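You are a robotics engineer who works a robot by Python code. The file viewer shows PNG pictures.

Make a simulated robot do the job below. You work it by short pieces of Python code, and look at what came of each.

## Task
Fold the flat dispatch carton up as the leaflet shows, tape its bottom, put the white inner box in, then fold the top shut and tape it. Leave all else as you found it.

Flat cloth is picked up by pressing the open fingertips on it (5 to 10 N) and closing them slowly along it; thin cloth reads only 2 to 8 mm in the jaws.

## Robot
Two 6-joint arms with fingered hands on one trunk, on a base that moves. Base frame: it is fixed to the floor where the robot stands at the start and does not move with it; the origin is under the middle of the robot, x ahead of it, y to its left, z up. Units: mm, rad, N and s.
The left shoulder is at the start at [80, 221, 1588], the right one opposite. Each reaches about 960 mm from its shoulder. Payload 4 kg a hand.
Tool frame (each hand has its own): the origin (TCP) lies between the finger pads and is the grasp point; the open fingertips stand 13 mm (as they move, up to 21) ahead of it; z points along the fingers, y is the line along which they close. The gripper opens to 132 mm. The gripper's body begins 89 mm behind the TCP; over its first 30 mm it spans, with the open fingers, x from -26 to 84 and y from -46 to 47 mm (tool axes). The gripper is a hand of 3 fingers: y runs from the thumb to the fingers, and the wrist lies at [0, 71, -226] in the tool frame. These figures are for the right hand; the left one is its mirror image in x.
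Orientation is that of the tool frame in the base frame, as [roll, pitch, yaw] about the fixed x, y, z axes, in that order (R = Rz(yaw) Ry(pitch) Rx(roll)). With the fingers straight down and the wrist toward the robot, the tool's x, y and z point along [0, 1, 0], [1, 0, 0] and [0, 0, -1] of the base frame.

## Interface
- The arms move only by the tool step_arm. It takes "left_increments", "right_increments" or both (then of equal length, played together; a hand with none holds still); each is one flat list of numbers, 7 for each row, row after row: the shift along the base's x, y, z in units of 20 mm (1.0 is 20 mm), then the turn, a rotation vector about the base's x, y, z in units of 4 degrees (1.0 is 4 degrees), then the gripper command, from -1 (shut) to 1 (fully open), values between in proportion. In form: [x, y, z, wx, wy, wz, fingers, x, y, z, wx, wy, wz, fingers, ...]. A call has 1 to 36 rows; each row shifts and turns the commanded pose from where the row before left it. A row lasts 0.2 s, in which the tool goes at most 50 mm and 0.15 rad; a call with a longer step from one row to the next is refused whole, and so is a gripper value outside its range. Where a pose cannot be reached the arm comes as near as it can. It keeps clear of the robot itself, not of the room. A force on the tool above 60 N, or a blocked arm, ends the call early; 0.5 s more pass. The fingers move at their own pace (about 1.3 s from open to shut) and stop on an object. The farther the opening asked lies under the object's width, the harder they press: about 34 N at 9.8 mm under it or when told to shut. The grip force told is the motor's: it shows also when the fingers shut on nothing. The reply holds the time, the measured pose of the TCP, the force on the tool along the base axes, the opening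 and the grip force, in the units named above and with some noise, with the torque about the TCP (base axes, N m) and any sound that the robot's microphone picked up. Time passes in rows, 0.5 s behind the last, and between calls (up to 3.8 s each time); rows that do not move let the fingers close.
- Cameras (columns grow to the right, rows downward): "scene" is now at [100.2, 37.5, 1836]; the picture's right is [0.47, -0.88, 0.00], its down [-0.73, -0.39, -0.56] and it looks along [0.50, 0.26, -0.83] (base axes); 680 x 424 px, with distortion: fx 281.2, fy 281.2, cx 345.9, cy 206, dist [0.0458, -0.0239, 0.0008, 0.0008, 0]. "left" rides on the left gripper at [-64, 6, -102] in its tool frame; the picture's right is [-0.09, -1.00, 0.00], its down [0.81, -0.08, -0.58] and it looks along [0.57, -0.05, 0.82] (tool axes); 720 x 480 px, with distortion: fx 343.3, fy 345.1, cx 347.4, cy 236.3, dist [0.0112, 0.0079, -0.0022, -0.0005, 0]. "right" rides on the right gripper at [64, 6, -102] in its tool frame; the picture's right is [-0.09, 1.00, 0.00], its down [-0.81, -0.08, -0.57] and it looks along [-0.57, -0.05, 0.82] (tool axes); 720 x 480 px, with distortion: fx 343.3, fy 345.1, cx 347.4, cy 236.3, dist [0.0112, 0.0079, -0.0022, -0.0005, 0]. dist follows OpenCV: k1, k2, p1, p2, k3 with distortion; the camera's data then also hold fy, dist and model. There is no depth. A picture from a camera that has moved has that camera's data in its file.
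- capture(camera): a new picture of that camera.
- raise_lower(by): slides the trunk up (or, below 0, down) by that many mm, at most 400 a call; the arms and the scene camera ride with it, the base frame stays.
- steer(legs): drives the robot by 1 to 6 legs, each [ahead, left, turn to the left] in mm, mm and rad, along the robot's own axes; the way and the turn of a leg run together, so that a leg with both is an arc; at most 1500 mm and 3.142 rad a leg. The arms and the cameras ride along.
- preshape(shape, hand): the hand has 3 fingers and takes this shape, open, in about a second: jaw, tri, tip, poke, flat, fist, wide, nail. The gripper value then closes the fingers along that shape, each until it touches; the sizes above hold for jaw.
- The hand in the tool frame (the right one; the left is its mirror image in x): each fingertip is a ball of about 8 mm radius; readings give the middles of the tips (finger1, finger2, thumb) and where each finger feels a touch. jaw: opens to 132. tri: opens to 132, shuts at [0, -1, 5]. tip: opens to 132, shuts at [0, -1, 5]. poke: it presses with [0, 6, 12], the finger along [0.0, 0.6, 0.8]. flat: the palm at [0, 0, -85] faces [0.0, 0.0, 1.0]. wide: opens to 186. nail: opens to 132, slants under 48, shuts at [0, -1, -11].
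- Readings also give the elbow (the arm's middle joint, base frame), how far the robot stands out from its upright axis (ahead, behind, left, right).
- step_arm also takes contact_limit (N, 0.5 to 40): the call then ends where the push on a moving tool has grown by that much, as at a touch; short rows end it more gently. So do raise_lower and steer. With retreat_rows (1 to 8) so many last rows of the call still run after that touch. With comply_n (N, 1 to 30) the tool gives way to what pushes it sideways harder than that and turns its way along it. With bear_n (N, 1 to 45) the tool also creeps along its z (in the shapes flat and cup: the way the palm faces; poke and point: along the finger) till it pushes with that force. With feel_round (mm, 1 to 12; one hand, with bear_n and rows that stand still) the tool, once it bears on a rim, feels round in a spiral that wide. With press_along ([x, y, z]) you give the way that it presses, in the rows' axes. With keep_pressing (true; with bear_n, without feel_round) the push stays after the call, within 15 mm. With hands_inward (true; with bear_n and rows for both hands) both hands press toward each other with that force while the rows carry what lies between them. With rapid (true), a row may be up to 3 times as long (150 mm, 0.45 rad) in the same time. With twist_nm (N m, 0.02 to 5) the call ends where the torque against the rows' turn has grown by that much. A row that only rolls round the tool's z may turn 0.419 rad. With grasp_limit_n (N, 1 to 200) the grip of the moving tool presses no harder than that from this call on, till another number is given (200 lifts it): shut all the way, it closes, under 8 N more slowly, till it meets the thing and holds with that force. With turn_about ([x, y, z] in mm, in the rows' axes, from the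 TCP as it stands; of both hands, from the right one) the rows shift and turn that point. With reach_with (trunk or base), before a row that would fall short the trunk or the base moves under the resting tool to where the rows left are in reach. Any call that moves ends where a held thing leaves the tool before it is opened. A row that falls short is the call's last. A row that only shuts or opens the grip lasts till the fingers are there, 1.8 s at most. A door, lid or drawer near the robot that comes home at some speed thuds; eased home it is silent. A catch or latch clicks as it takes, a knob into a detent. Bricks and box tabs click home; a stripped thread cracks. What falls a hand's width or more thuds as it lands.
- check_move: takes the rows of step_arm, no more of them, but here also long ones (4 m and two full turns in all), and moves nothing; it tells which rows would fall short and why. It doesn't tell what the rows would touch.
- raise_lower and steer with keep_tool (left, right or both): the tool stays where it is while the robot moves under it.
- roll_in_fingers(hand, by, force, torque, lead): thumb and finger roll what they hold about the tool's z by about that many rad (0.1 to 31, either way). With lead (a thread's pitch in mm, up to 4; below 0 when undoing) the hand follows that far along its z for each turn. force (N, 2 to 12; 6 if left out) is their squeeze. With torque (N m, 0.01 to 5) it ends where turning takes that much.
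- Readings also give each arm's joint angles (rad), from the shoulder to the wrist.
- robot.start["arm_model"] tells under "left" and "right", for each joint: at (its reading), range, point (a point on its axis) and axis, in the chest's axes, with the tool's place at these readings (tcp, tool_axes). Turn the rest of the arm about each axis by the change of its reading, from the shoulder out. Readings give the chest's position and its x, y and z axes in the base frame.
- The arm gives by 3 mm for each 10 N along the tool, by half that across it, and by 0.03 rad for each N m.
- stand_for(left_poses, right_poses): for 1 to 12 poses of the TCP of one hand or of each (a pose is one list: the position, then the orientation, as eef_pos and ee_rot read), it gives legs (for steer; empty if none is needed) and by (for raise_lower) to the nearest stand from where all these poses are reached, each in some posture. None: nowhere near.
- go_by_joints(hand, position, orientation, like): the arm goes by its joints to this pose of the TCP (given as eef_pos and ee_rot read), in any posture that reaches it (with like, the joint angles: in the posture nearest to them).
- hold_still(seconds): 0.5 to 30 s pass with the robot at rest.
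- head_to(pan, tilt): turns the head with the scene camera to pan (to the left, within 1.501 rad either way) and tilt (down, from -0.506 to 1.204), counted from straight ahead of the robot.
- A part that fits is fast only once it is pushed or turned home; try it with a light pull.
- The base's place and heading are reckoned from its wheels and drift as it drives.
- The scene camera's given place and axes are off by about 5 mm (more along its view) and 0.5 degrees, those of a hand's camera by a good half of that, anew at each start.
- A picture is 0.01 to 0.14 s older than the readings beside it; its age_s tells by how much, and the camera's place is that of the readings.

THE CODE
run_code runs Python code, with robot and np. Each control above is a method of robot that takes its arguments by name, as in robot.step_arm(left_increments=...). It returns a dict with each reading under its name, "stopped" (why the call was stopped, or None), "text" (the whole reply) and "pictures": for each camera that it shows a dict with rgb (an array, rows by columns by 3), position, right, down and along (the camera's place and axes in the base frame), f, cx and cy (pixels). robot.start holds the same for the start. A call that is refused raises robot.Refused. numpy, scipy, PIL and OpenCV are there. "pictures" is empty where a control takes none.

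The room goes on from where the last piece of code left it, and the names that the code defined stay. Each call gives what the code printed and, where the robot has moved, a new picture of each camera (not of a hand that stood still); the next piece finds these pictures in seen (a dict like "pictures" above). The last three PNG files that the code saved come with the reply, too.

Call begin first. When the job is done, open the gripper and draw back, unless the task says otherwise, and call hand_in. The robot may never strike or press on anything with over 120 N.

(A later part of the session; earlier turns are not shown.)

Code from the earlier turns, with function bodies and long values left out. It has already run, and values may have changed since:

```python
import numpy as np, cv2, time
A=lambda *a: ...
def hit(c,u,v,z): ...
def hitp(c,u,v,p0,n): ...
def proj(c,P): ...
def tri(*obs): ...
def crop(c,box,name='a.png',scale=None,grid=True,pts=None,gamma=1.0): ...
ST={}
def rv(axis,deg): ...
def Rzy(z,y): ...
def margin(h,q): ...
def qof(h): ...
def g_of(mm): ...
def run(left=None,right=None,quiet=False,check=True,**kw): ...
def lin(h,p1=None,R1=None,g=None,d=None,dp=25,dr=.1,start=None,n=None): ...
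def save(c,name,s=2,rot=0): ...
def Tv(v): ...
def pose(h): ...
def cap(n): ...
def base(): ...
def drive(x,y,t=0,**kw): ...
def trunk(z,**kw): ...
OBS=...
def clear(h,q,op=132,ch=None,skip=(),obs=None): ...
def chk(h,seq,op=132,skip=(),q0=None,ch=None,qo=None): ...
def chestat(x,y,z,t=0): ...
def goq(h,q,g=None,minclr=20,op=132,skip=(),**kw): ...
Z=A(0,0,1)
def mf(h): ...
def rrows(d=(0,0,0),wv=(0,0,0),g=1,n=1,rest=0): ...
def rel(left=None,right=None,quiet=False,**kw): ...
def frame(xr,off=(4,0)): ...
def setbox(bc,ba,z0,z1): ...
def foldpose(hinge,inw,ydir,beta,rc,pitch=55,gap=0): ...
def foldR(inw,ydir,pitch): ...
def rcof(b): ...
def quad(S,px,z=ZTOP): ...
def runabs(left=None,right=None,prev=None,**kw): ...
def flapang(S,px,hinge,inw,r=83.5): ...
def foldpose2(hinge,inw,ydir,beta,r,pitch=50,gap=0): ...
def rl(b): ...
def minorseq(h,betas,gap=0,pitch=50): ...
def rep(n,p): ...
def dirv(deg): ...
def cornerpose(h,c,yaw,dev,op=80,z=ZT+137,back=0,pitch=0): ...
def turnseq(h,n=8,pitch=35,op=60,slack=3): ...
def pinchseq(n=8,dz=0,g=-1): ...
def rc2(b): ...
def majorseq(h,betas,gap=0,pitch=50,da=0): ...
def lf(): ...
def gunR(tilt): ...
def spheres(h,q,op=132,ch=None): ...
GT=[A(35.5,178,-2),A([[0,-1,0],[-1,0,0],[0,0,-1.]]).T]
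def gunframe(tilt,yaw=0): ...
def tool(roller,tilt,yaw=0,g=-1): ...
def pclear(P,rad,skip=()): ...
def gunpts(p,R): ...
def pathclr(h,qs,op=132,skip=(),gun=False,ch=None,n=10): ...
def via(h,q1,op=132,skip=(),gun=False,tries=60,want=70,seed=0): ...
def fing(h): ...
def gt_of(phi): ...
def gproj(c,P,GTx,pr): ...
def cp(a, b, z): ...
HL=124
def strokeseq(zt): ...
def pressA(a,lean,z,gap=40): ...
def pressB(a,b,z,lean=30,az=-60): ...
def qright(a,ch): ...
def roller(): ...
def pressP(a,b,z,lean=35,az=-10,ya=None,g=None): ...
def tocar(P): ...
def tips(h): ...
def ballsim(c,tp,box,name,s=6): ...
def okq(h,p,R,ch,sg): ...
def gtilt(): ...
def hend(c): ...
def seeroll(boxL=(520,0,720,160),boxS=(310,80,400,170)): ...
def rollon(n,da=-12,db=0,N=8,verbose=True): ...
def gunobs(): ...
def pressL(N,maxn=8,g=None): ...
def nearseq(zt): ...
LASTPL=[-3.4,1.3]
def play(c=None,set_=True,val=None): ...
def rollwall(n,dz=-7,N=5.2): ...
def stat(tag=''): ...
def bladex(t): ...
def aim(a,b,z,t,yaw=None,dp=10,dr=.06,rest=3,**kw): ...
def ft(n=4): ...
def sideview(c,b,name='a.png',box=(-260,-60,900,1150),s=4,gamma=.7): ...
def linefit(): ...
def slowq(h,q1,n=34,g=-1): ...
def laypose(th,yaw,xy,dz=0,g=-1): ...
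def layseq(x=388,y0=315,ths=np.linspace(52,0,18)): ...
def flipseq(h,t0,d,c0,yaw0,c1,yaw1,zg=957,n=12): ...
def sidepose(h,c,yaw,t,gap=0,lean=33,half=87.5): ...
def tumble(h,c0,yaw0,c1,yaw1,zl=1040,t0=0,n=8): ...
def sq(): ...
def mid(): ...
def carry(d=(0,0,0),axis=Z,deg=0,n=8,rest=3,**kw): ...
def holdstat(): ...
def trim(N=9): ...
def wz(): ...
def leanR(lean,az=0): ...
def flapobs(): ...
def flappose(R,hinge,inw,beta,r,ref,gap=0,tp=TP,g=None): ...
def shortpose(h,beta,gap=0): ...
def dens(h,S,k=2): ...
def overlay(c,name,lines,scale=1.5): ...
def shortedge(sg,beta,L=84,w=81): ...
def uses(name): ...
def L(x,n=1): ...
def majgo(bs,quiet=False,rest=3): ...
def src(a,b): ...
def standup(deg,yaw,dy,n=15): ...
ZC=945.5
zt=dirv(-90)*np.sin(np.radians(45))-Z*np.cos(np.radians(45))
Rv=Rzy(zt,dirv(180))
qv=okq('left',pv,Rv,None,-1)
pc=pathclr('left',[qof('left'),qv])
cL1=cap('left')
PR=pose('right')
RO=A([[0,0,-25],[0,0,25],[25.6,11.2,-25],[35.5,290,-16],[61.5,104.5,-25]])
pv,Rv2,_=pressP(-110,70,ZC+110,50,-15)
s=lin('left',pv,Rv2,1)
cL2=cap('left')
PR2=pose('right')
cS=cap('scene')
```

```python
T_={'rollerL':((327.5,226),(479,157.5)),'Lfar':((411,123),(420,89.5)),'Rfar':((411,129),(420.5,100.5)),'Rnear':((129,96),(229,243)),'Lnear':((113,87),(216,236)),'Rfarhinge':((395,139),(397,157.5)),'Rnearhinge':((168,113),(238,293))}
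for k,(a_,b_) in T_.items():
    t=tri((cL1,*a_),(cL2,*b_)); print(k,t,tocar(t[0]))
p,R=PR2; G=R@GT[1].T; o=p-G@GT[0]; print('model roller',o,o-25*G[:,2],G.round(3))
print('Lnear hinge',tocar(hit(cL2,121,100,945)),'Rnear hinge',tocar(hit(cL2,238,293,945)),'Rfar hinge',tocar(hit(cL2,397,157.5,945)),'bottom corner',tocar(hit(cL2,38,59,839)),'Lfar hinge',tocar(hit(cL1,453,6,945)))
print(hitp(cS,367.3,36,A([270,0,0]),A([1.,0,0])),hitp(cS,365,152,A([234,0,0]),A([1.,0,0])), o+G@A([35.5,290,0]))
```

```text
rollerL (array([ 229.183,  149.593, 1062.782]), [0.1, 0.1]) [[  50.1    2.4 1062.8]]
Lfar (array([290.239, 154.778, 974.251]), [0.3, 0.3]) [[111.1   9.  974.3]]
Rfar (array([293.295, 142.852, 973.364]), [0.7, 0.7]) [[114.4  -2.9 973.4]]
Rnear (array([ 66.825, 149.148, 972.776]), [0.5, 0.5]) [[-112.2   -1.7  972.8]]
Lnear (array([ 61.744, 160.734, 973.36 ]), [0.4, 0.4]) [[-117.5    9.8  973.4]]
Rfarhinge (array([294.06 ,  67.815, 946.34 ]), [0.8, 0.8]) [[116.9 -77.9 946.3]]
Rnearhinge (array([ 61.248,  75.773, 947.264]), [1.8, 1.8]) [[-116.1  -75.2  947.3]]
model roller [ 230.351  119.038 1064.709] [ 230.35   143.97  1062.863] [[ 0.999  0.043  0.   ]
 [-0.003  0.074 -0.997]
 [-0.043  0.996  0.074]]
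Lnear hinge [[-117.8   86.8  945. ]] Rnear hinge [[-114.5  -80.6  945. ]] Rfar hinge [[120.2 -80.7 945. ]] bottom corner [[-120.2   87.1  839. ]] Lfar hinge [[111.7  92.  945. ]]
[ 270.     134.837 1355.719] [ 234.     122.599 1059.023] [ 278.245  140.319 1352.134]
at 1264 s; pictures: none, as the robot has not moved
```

```python
cR=cap('right'); H0=hend(cR); print(H0)
p,R=PR2; G=R@GT[1].T
G=rv(A([1.,0,0]),1.8)@G; print(G.round(3))
GT[:]=[G.T@(p-A([229.3,124.6,1063.8])),G.T@R]; GTm=[x.copy() for x in GT]; LASTPL[:]=[0,0]; FIX=None
print(GT,play())
CC=A([178.1,151.9]); CY=-1.5; WY=0.0; ZC=945.5
setbox(A([CC[0],CC[1],0]),dirv(CY),838,977)
OBS.pop('gunA');OBS.pop('gunB')
print(roller(),gtilt())
# left hand: shut to 8 and go over the near end of the seam
rel(left=rrows(g=g_of(8),n=1,rest=6),quiet=True)
s=lin('left',*pressP(-95,0,ZC+75)); print(chk('left',s,op=8))
run(left=s+[s[-1]]*2)
pt,Rt,_=tool(cp(HL+12+22,0,1060),4,WY)
s=lin('right',pt,Rt,-1,dp=15); print(chk('right',s,op=20))
run(right=s+[s[-1]]*2)
trunk(1350,keep_tool='both'); print(roller(),play(),qof('left').round(2),qof('right').round(2))
```

```text
(388, 438)
[[ 0.999  0.043  0.   ]
 [-0.002  0.042 -0.999]
 [-0.043  0.998  0.042]]
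[array([ 38.875, 182.738,  -0.976]), array([[-0.007, -1.   ,  0.001],
       [-1.   ,  0.007, -0.017],
       [ 0.017, -0.001, -1.   ]])] (0.0, -0.3)
[  51.1  -26.  1064. ] (2.7, 2.4)
{'err': np.float64(0.0), 'mar': 0.21, 'clr': (42, 'carton', 4), 'mut': (142, 19, 27), 'q': [-0.75, -0.15, 0.0, 2.22, -0.69, -0.93, -2.52]}
t 1269.3 stopped None
  left [87.9, 152.8, 1037.9] z [0.56, -0.12, -0.82] y [-0.8, 0.16, -0.57] F [-0.4, 0.0, 0.0] T [0.0, 0.0, -0.01] open 6.9 ff 0.1 q [-0.78, -0.16, 0.0, 2.23, -0.71, -0.94, -2.5]
  + left_mean force [-0.41, -0.48, -0.46]
  + right_mean force [0.04, 0.14, -4.19]
  + right_touch [[12.2, 11.3, 3.7], [-11.0, 9.8, 3.3], [0.0, -11.6, 3.4]]
{'err': np.float64(0.0), 'mar': 0.88, 'clr': (178, 'carton', 27), 'mut': (132, 19, 27), 'q': [0.05, 0.78, 0.0, 1.07, -1.85, 0.97, 0.43]}
t 1272.2 stopped None
  right [387.9, 149.4, 1240.1] z [-0.0, 1.0, -0.02] y [-1.0, 0.0, 0.08] F [0.0, 0.3, -4.5] T [0.0, 0.06, 0.02] open 19.9 ff 33.8 q [0.05, 0.77, 0.0, 1.1, -1.86, 0.98, 0.45]
  + left_mean force [-0.21, -0.07, 0.24]
  + right_mean force [0.23, 0.16, -3.98]
  + right_touch [[11.9, 10.9, 4.0], [-10.3, 10.4, 3.7], [-0.1, -11.5, 2.9]]
chest [-387.205  176.866 1349.9  ] None
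[ 158.1    0.5 1061.9] (0.0, 0.0) [-0.78 -0.04  0.    2.38 -0.62 -1.15 -2.7 ] [ 0.05  0.84  0.    1.2  -1.96  1.04  0.65]
at 1274 s; pictures: scene, right, left
```

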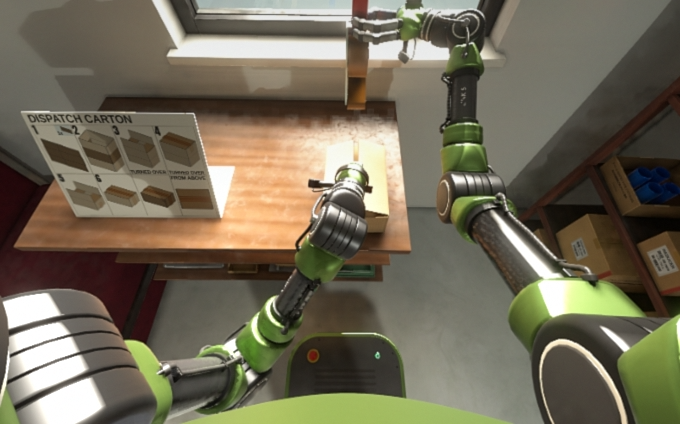

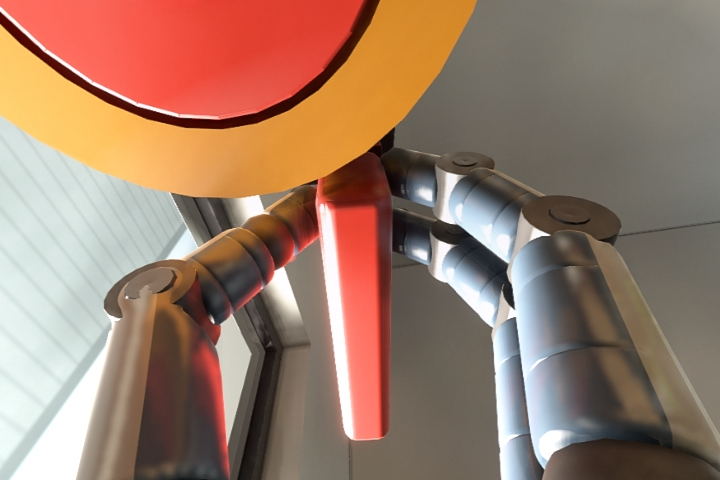

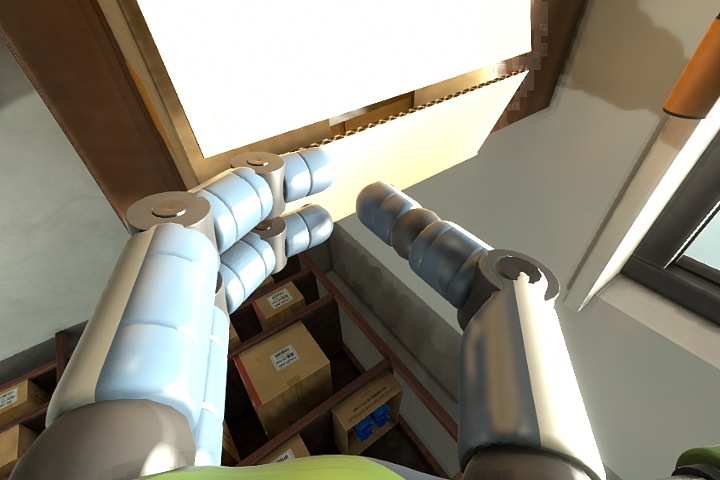

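```python
s=lin('left',*pressP(-95,-2,ZC+36),dp=10)
run(left=s+[s[-1]]*2); tp=tips('left'); print(tocar(tp))
c=cap('left'); crop(c,(150,0,620,300),'a.png',gamma=1.5)
```

```text
t 1275.7 stopped None
  left [88.6, 152.0, 998.6] z [0.56, -0.12, -0.82] y [-0.8, 0.16, -0.57] F [-0.4, -0.3, 0.1] T [0.02, -0.01, 0.0] open 6.9 ff 0.1 q [-0.78, -0.1, 0.0, 2.31, -0.66, -1.04, -2.61]
  + left_mean force [0.17, -0.06, -0.03]
  + right_mean force [0.18, 0.26, -3.94]
  + right_touch [[12.8, 10.7, 4.3], [-11.4, 9.9, 4.3], [-0.4, -11.5, 3.4]]
[[ -93.9   10.5  986.5]
 [ -98.7  -12.4  988. ]
 [ -76.4   -3.5 1002.5]]
at 1276 s; pictures: scene, left, a.png
```

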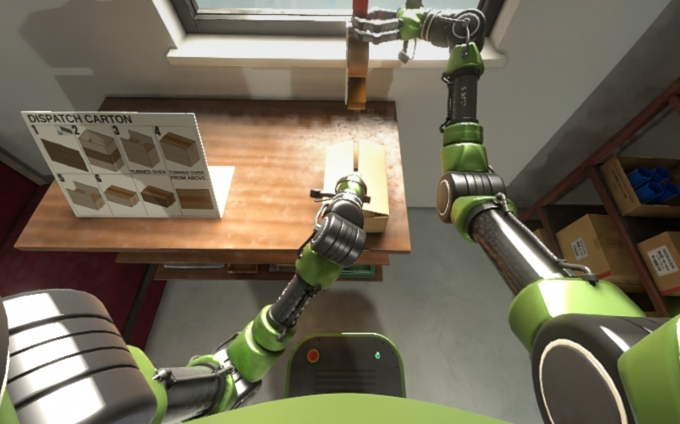

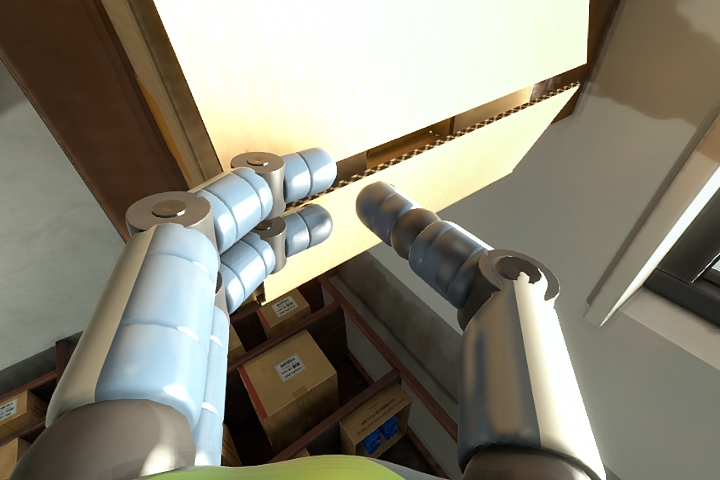

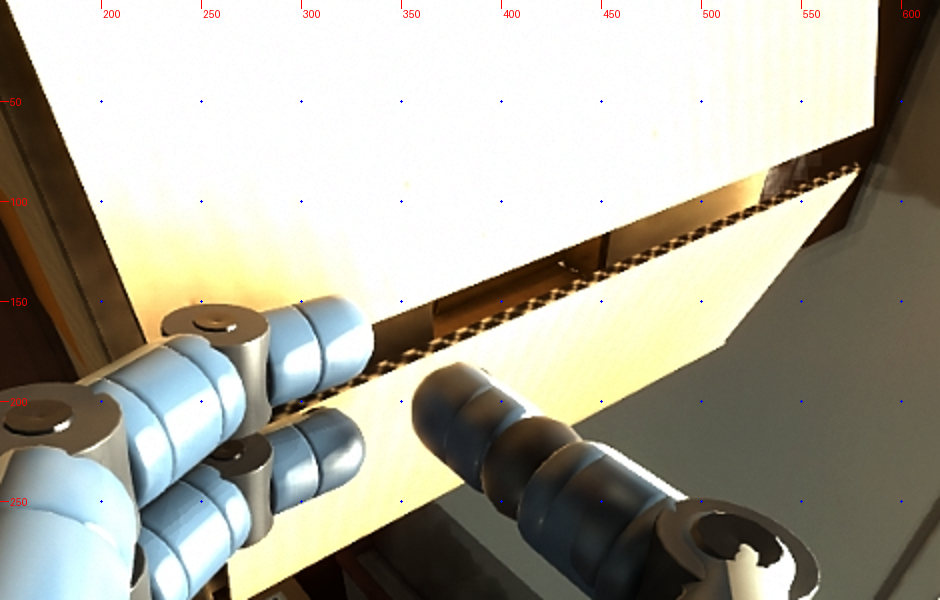

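```python
for t_,uv in zip(tp,((315,168),(312,223),(376,201))): print(tocar(t_),tocar(hit(c,*uv,t_[2])))
for uv in ((337,161),(450,116),(586,62)): print('L edge',tocar(hit(c,*uv,974.5)))
for uv in ((300,205),(450,140),(579,85)): print('R edge',tocar(hit(c,*uv,973.5)))
```

```text
[[-93.9  10.5 986.5]] [[-93.7  14.5 986.5]]
[[-98.7 -12.4 988. ]] [[-98.6  -6.  988. ]]
[[ -76.4   -3.5 1002.5]] [[ -80.     3.6 1002.5]]
L edge [[-77.4   6.3 974.5]]
L edge [[-13.5   7.1 974.5]]
L edge [[102.    7.8 974.5]]
R edge [[-95.9  -7.2 973.5]]
R edge [[ -9.6  -6.4 973.5]]
R edge [[106.7  -6.5 973.5]]
at 1276 s; pictures: none, as the robot has not moved
```

```python
ballsim(c,tp,(240,120,440,280),'a.png',s=5); print(proj(c,tp))
```

```text
[[315.915 178.234]
 [313.622 236.152]
 [383.643 213.527]]
at 1276 s; pictures: a.png
```

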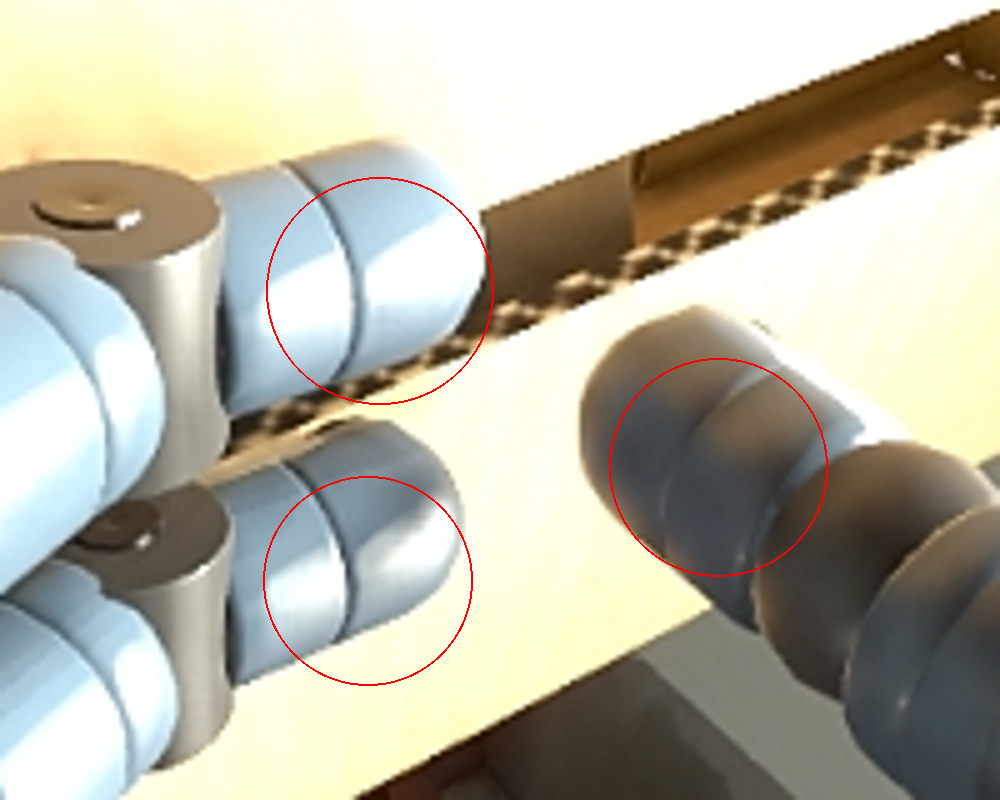

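```python
rel(left=rrows(dirv(CY+90)*-2.5,g=g_of(8),n=1,rest=1)+rrows((0,0,-18),g=g_of(8),n=6,rest=3)); fing('left'); print(tocar(tips('left')))
rel(left=rrows((0,0,-14),g=g_of(8),n=5,rest=3),quiet=True); print(mf('left'),tocar(tips('left')))
pressL(14,maxn=10); fing('left'); print(tocar(tips('left')))
c=cap('scene'); crop(c,(300,110,420,250),'b.png',gamma=1.6)
```

```text
t 1278.4 stopped None
  left [89.1, 149.5, 981.7] z [0.56, -0.12, -0.82] y [-0.8, 0.16, -0.57] F [0.5, -0.3, 2.7] T [0.03, -0.05, -0.01] open 8.7 ff 0.1 q [-0.78, -0.12, 0.0, 2.27, -0.68, -1.0, -2.56]
  + left_mean force [0.08, 0.3, 2.03]
  + left_touch [[-7.8, 17.9, 10.5], [7.2, 17.9, 9.6], None]
  + right_mean force [-0.12, 0.04, -4.06]
  + right_touch [[12.1, 11.5, 3.9], [-10.9, 9.9, 4.3], [-0.7, -12.0, 3.3]]
{'finger_force': 0.1, 'fingertips': [[-12.1, 12.2, 5.2], [11.6, 12.1, 4.5], [-1.0, -13.0, 4.3]], 'touch': [[-7.8, 17.9, 10.5], [7.2, 17.9, 9.6], None]}
[[-93.7   8.4 970.4]
 [-98.2 -14.9 971.1]
 [-75.9  -6.  985.6]]
[0.209 0.018 3.88 ] [[-94.8   8.  958.9]
 [-98.1 -16.1 957.9]
 [-76.9  -6.4 974.1]]
-3.0 [0.5 0.4 4.5] [953.6 953.2 968.8]
-3.0 [0.2 0.7 4.6] [952.5 952.1 967.8]
-3.0 [-1.2 -0.5  8.2] [950.6 951.1 965.2]
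-3.0 [-2.3 -0.3 13.4] [950.3 950.9 965. ]
{'finger_force': 0.0, 'fingertips': [[-12.1, 10.5, 5.6], [11.4, 10.5, 5.0], [-1.0, -13.0, 4.3]], 'touch': [[-12.7, 15.6, 11.0], [11.7, 16.1, 10.7], None]}
[[-94.1   8.1 950.3]
 [-98.5 -14.9 950.9]
 [-77.9  -6.  965. ]]
at 1286 s; pictures: scene, left, b.png
```

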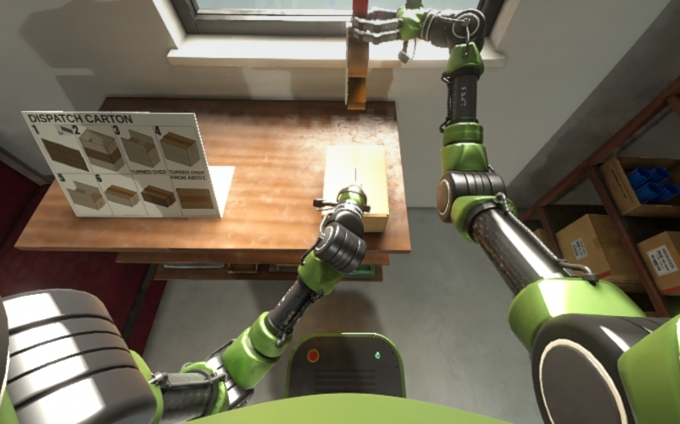

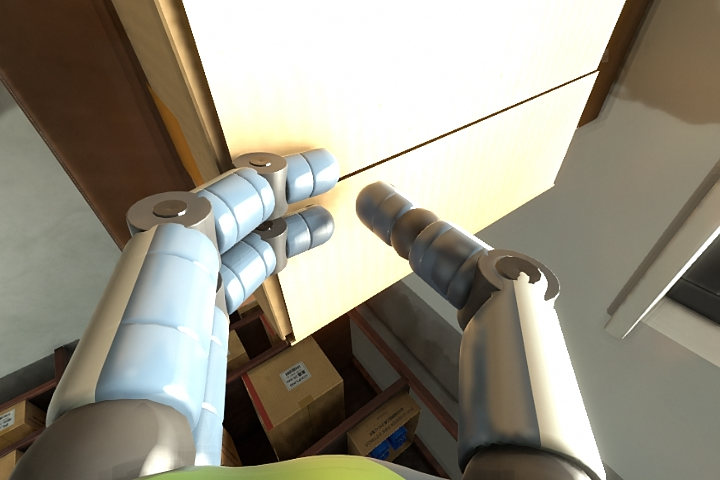

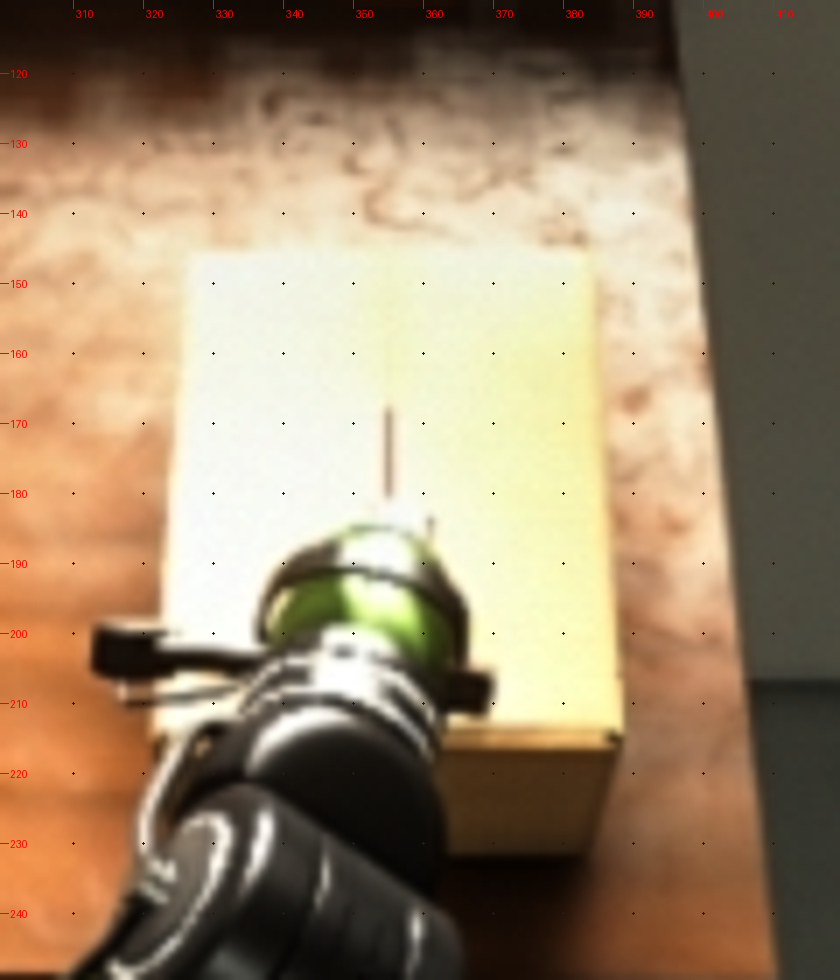

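```python
print(play())
p1,R1,_=tool(cp(HL+12+10,0,ZC+15),4,WY); p2,R2,_=tool(cp(HL+12+6,0,ZC-46),7,WY)
s=lin('right',p1,R1,-1,dp=12,dr=.05); s+=lin('right',p2,R2,-1,dp=12,dr=.05,start=(p1,R1))
print(chk('right',s,op=20,skip=('carton',)))
run(right=s+[s[-1]]*4,quiet=True); F0R=mf('right'); T0R=Tv(ST['right_ft_torque']); print(F0R); stat()
for i in range(4):
    rel(right=rrows(dirv(CY)*-4,g=-1,n=2,rest=4),quiet=True); stat()
    if (mf('right')-F0R)[0]>1: break
cL,cS=seeroll((500,0,720,160),(320,80,400,170))
```

```text
(0.0, 0.0)
{'err': np.float64(0.1), 'mar': 0.87, 'clr': (128, 'sill', 10), 'mut': (129, 15, 27), 'q': [0.04, 0.74, 0.0, 0.9, -1.75, 0.94, 0.26]}
[-0.065 -0.061 -4.21 ]
 play [0.  0.3] roller [143.7   2.4 896.8] tilt (6.6, -0.1) FR [0. 0. 0.] TR [0. 0. 0.] FL [ 0.1 -0.7 15.6] None 
 play [0.  0.3] roller [139.    2.  897.9] tilt (6.6, -0.1) FR [-0.1  0.1  0.3] TR [ 0.03 -0.01  0.06] FL [ 0.5 -0.3 15.4] None 
 play [-0.2  0.3] roller [135.1   2.6 895.5] tilt (6.5, -0.4) FR [-0.1  0.2  0. ] TR [-0.05 -0.02  0.02] FL [ 0.3 -0.3 15.5] None 
 play [0.  1.3] roller [133.2   0.8 895.5] tilt (5.4, -0.1) FR [ 0.9 -0.   0.7] TR [-0.   -0.18  0.05] FL [ 0.1 -0.5 16.2] None 
 play [-0.2  2.4] roller [134.2   1.7 896.1] tilt (4.2, -0.3) FR [ 1.3 -0.5  0.4] TR [ 0.02 -0.23  0.04] FL [ 0.3 -0.4 15.8] None
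at 1296 s; pictures: scene, right, a.png, b.png
```

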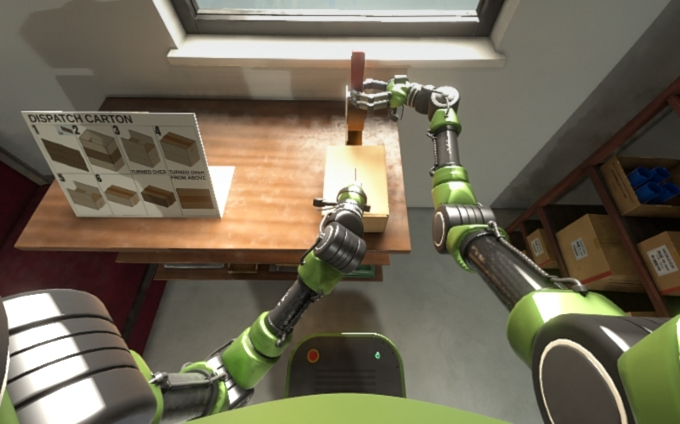

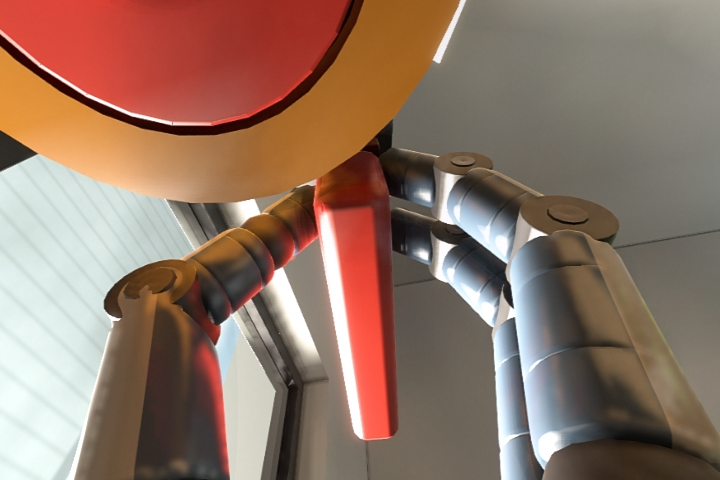

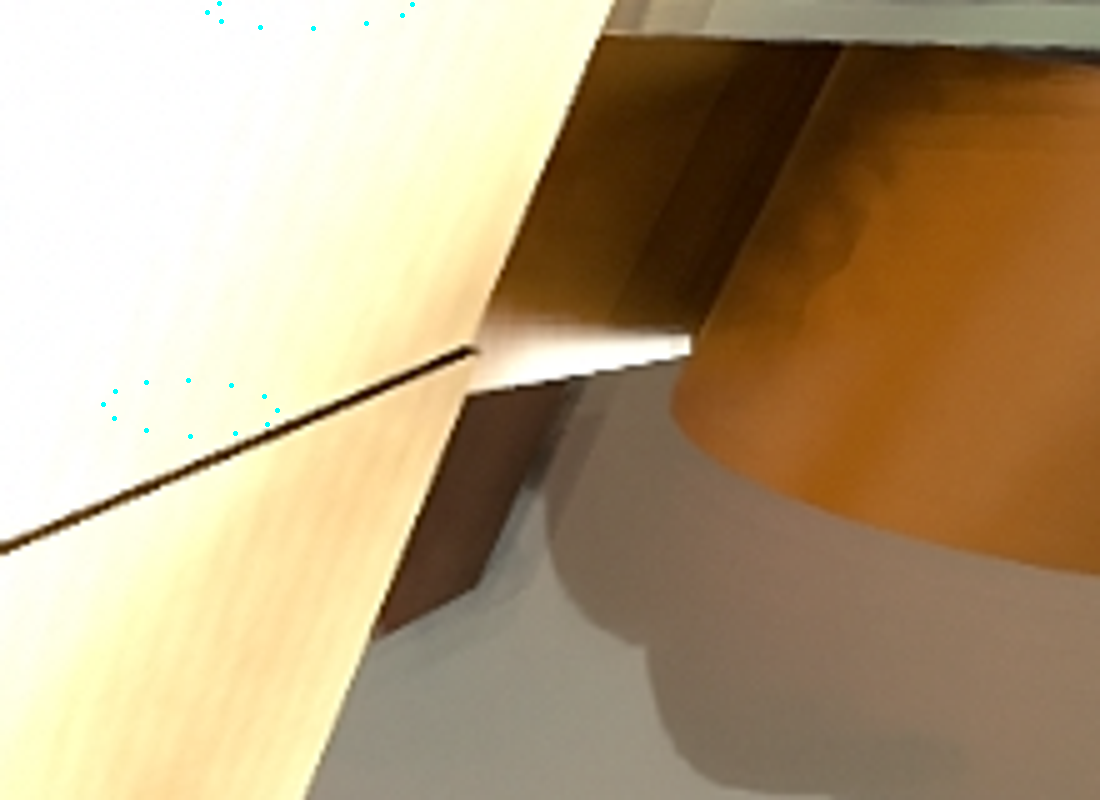

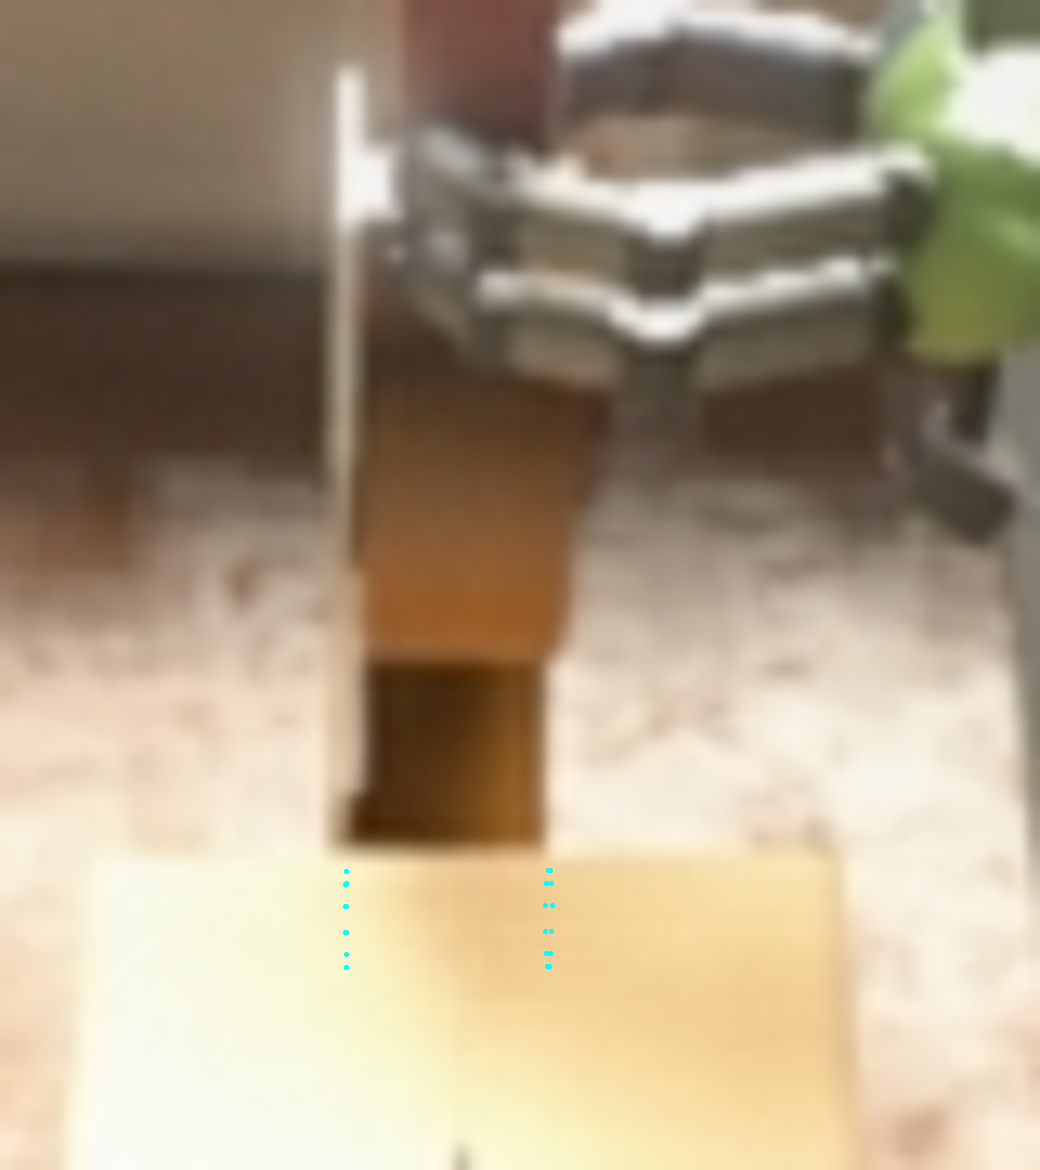

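```python
rel(right=rrows(dirv(CY)*7,g=-1,n=2)+rrows(dirv(CY+90)*-3.2+Z*4,g=-1,n=2)+rrows(dirv(CY)*-7,g=-1,n=3,rest=4),quiet=True); stat()
for i in range(7):
    rel(right=rrows(dirv(CY)*-4,g=-1,n=2,rest=4),quiet=True); h=stat()
    if h or (mf('right')-F0R)[0]>4.3 or LASTPL[1]>8: break
```

```text
play [-0.2  2.4] roller [134.6  -2.5 899.4] tilt (4.2, -0.2) FR [ 1.1 -0.   0.2] TR [-0.04 -0.23  0.03] FL [-0.8  0.1 16. ] None 
 play [-0.2  3.4] roller [135.2  -1.4 898. ] tilt (3.0, -0.4) FR [1.8 0.1 0.4] TR [-0.03 -0.31  0.01] FL [-1.   0.2 16.2] None 
 play [0.  4.5] roller [133.6  -1.5 897. ] tilt (1.8, -0.1) FR [2.5 0.2 0.3] TR [-0.01 -0.41  0.06] FL [-0.9 -0.6 16.1] None 
 play [0.  5.3] roller [133.5  -0.9 897.9] tilt (0.9, 0.0) FR [2.6 0.  0.2] TR [ 0.01 -0.47  0.08] FL [-1.3  0.1 15.6] None 
 play [0.5 6.3] roller [132.7  -2.7 895.1] tilt (-0.4, 0.5) FR [3.2 0.4 0.8] TR [ 0.02 -0.56  0.1 ] FL [-1.4 -0.2 16. ] None 
 play [0.5 7.1] roller [132.3  -1.8 895.1] tilt (-1.3, 0.5) FR [3.8 0.  0.4] TR [ 0.02 -0.61  0.06] FL [-2.  -0.1 16.3] None 
 play [0.2 8.2] roller [132.   -1.5 894.8] tilt (-2.3, 0.4) FR [4.  0.1 0.2] TR [-0.   -0.64  0.08] FL [-1.6  0.4 16.3] None
at 1306 s; pictures: scene, right
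```

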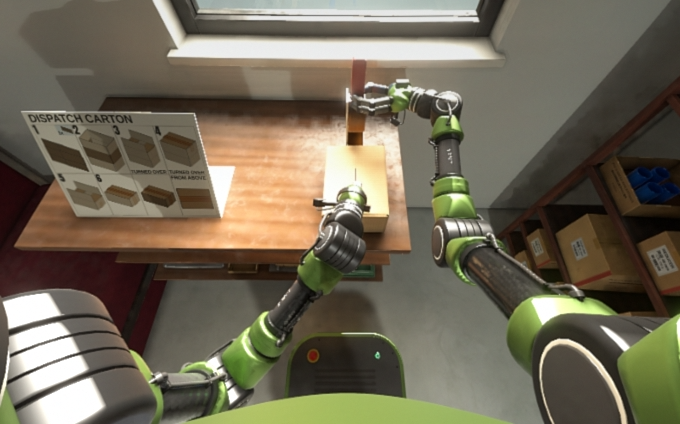

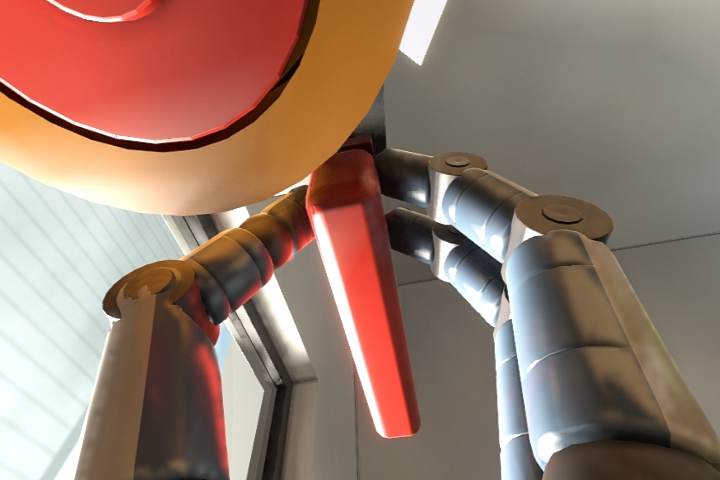

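```python
rel(right=rrows((0,0,3),g=-1,n=2,rest=4),quiet=True); stat()
for i in range(4):
    if (mf('right')-F0R)[0]>4.7: break
    rel(right=rrows(wv=dirv(CY+90)*1.3,g=-1,n=2,rest=6),quiet=True); stat()
fing('right')
for i in range(3):
    rel(right=rrows((0,0,5),g=-1,n=2,rest=5),quiet=True); stat()
```

```text
play [0.2 8.4] roller [132.2  -1.9 896.2] tilt (-2.5, 0.4) FR [ 3.3  0.1 -0. ] TR [-0.03 -0.6   0.07] FL [-2.3  0.6 16. ] None 
 play [0.2 9.7] roller [132.5  -1.8 896.2] tilt (-2.7, 0.3) FR [4.2 0.1 0.5] TR [-0.05 -0.71  0.07] FL [-1.9  0.4 15.9] None rip
 play [ 0.5 10.5] roller [132.3  -2.7 896.4] tilt (-2.5, 0.6) FR [ 4.2 -0.1 -0.1] TR [-0.03 -0.75  0.08] FL [-2.   0.3 16. ] None 
 play [ 0.7 11.6] roller [131.8  -3.  896.8] tilt (-2.2, 0.8) FR [ 4.1  0.1 -0.2] TR [-0.03 -0.77  0.1 ] FL [-2.2  0.2 16.2] None 
 play [ 1.  13.4] roller [132.8  -4.3 898.3] tilt (-2.7, 1.1) FR [ 4.9 -0.2  0.5] TR [-0.03 -0.81  0.03] FL [-2.2  0.2 16.2] None 
{'finger_force': 33.6, 'fingertips': [[11.1, 12.5, 3.2], [-11.8, 16.6, 4.6], [-0.7, -18.3, 2.7]], 'touch': [[10.6, 6.9, 4.6], [-12.5, 11.8, 4.9], [0.1, -13.3, 3.2]]}
 play [ 0.7 13.4] roller [133.9  -4.  902. ] tilt (-2.6, 0.8) FR [ 4.5  0.  -0.3] TR [-0.02 -0.82  0.06] FL [-2.4 -0.1 16.7] None 
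 play [ 0.5 13.4] roller [132.9  -1.9 907.2] tilt (-2.5, 0.6) FR [ 4.4  0.3 -0.4] TR [-0.05 -0.8   0.1 ] FL [-1.9 -0.  16.4] None rip
 play [ 0.2 13.7] roller [133.9  -1.8 911.4] tilt (-2.9, 0.3) FR [ 4.4 -0.  -0.3] TR [-0.01 -0.82  0.11] FL [-2.2 -0.  16. ] None
at 1322 s; pictures: scene, right
```

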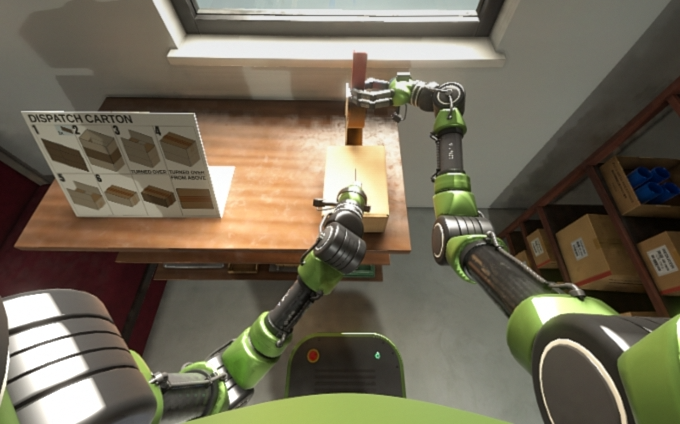

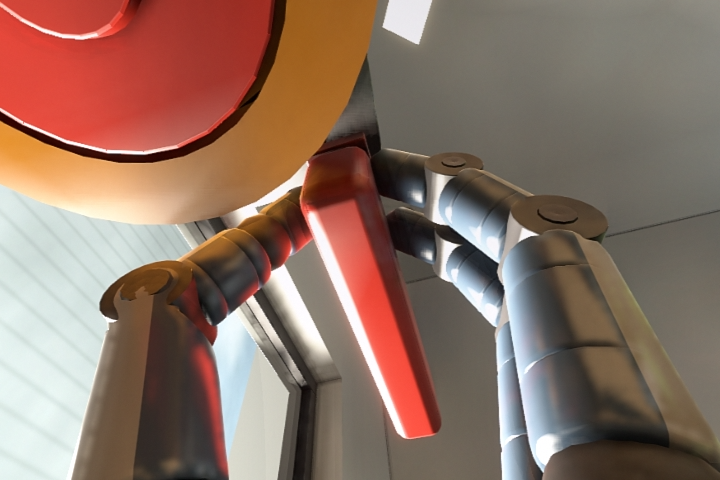

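```python
for i in range(5):
    rel(right=rrows((0,0,6),g=-1,n=2,rest=4),quiet=True); stat()
    if roller()[2]>938: break
```

```text
play [ 0.  13.7] roller [132.6  -2.6 918.7] tilt (-2.8, 0.1) FR [ 4.6 -0.1 -0.4] TR [-0.03 -0.76  0.08] FL [-2.  -0.2 15.6] None 
 play [ 0.  13.7] roller [131.6  -2.2 924.4] tilt (-2.8, 0.2) FR [ 4.6 -0.  -0.3] TR [-0.02 -0.77  0.08] FL [-2.6  0.3 16.4] None 
 play [ 0.  13.7] roller [132.3  -0.8 930. ] tilt (-2.7, 0.2) FR [ 4.3 -0.1 -0.4] TR [-0.03 -0.8   0.05] FL [-2.3  0.  16.1] None rip
 play [ 0.2 13.7] roller [133.1  -0.9 936.1] tilt (-2.8, 0.4) FR [ 4.4  0.  -0.4] TR [-0.04 -0.79  0.04] FL [-2.5  0.  16.1] None 
 play [ 0.  13.7] roller [132.8   0.9 942. ] tilt (-2.8, 0.1) FR [4.7 0.2 1. ] TR [ 0.01 -0.81  0.08] FL [-2.4 -0.  16. ] None
at 1331 s; pictures: scene, right
```

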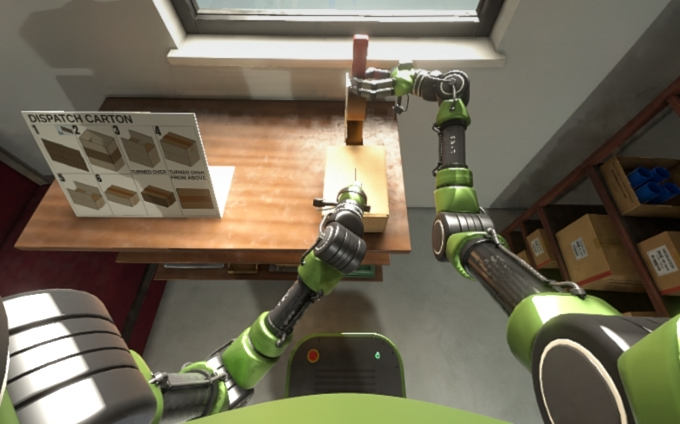

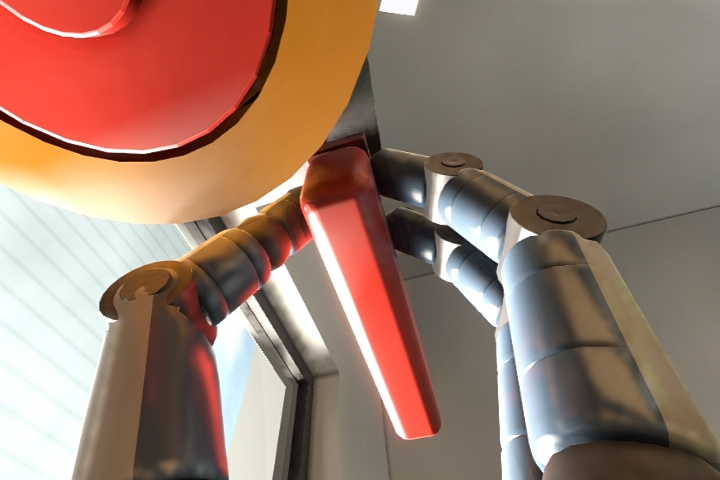

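```python
for d_ in (5,4,2.5):
    rel(right=rrows(wv=dirv(CY+90)*-d_,g=-1,n=4,rest=4),quiet=True); stat()
p1,R1,_=tool(cp(135,-3,ZC+6),-5,CY); p2,R2,_=tool(cp(127,-3,ZC+15),-5,CY)
s=lin('right',p1,R1,-1,dp=5,dr=.03); s+=lin('right',p2,R2,-1,dp=5,dr=.03,start=(p1,R1))
run(right=s+[s[-1]]*4,quiet=True); stat()
cL,cS=seeroll((500,0,720,160),(320,90,400,170))
```

```text
play [-0.7 10.8] roller [137.2   1.1 940.5] tilt (-4.1, -0.5) FR [ 2.3 -0.1  0.7] TR [-0.03 -0.37  0.02] FL [-1.6 -0.2 15.6] None 
 play [-2.   7.9] roller [137.1   5.2 940.8] tilt (-4.5, -1.7) FR [ 0.7 -0.   0.2] TR [-0.03 -0.08  0.03] FL [-1.6 -0.  16. ] None 
 play [-2.4  6.6] roller [142.1   7.  940.4] tilt (-5.9, -2.3) FR [0.3 0.1 0.3] TR [-0.05  0.04  0.02] FL [-1.5 -0.4 15.6] None 
 play [-2.9  6.6] roller [126.8  -2.6 959.8] tilt (-5.0, -0.3) FR [ 0.  -0.1  0.3] TR [0.04 0.   0.05] FL [-1.6 -0.3 15.7] None
at 1340 s; pictures: scene, right, a.png, b.png
```

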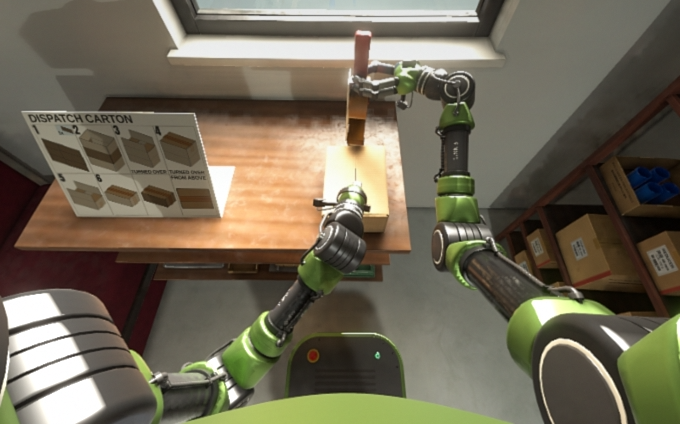

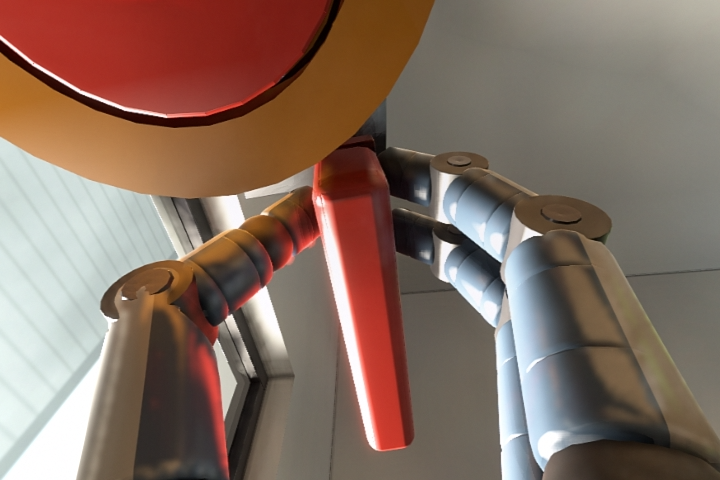

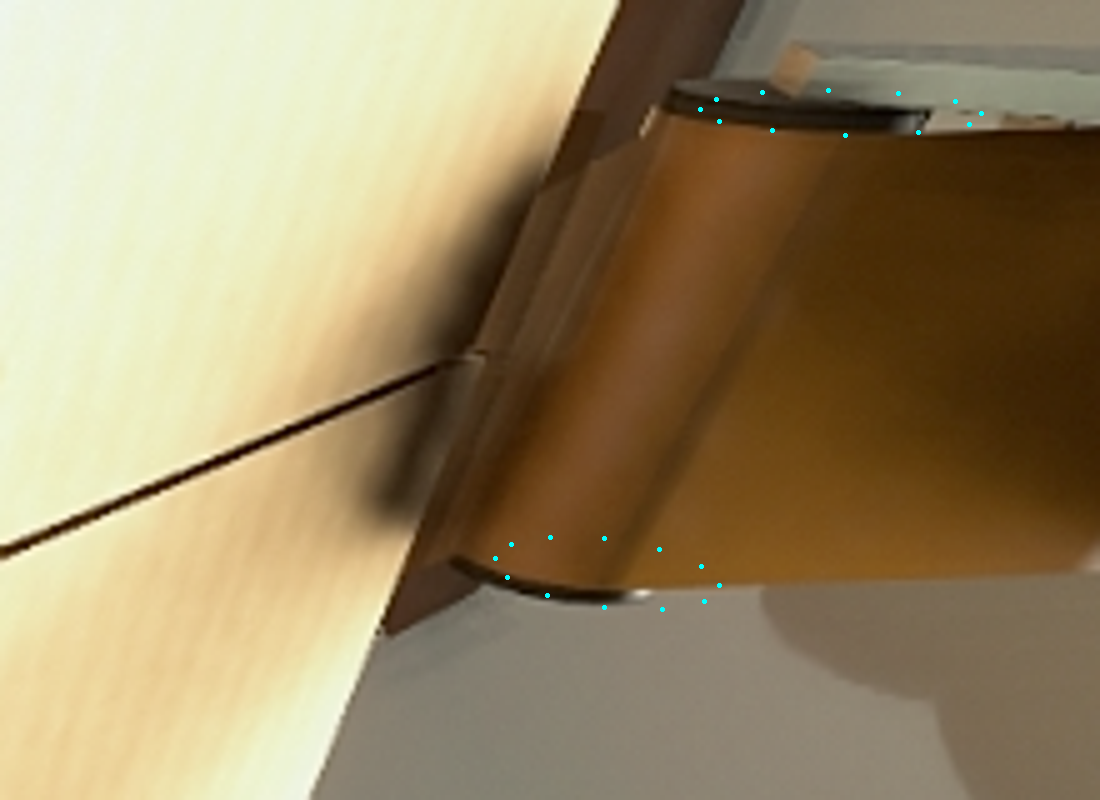

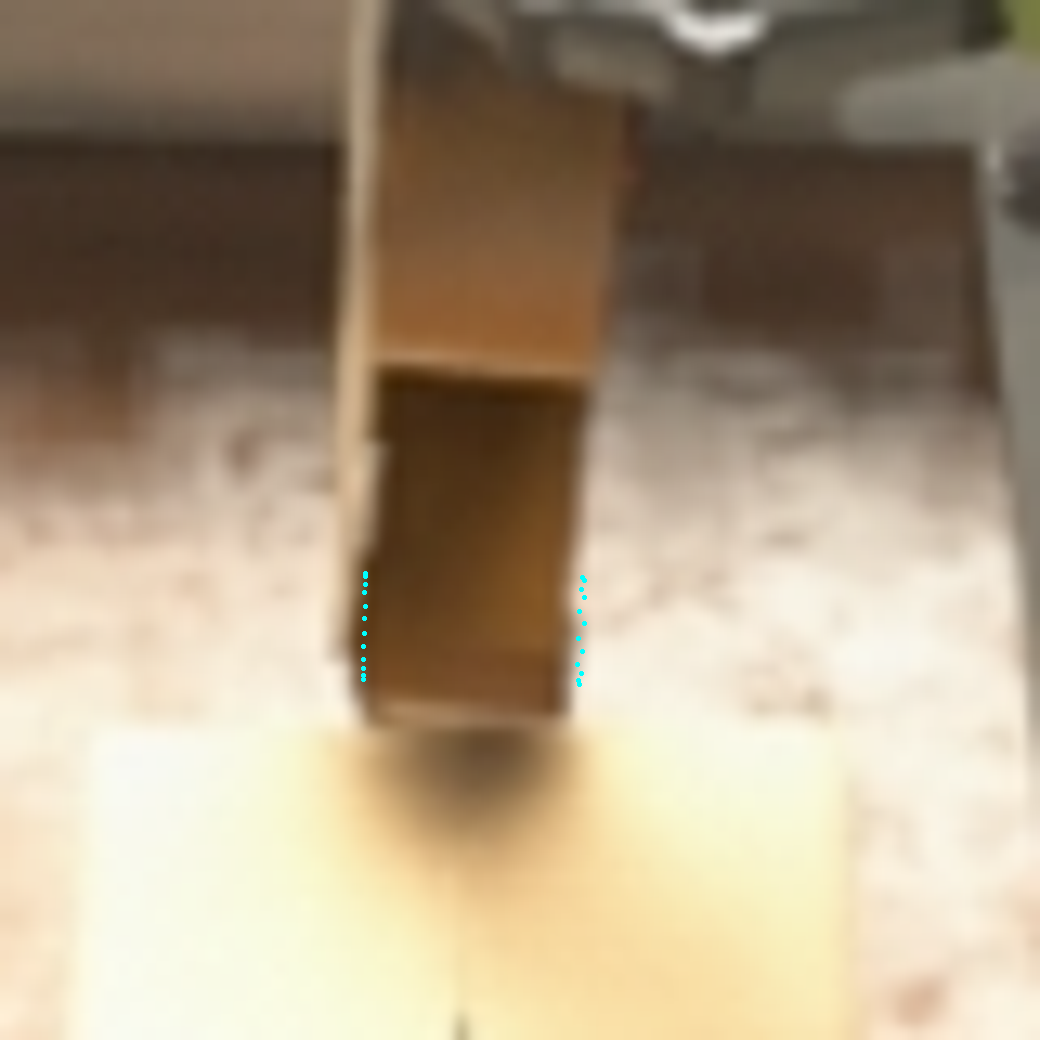

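```python
rel(right=rrows(dirv(CY)*-11,g=-1,n=3)+rrows((0,0,-3),g=-1,n=2,rest=4),quiet=True); stat()
for i in range(7):
    fz=(mf('right')-F0R)[2]
    if fz>6.2: break
    rel(right=rrows((0,0,-2),g=-1,n=1,rest=4),quiet=True); stat()
cL,cS=seeroll((500,0,720,160),(320,90,400,170))
```

```text
play [-2.7  5.8] roller [114.   -3.5 957.4] tilt (-4.2, -0.1) FR [0.1 0.1 0.1] TR [ 0.    0.   -0.04] FL [-1.6 -0.3 16. ] None 
 play [-2.7  5.5] roller [112.8  -2.9 955.5] tilt (-4.0, -0.1) FR [ 0.2 -0.   0.7] TR [0.   0.04 0.02] FL [-1.1 -0.2 15.4] None 
 play [-2.2  4.2] roller [107.9  -4.5 955.7] tilt (-2.5, 0.4) FR [0.7 0.7 5.2] TR [ 0.05  0.14 -0.01] FL [-1.  -0.3 15.7] None rip
 play [-2.   3.9] roller [106.2  -4.  955.6] tilt (-2.4, 0.6) FR [1.  0.3 7.8] TR [-0.02  0.11 -0.01] FL [-0.4 -0.3 14.8] None
at 1348 s; pictures: scene, right, a.png, b.png
```

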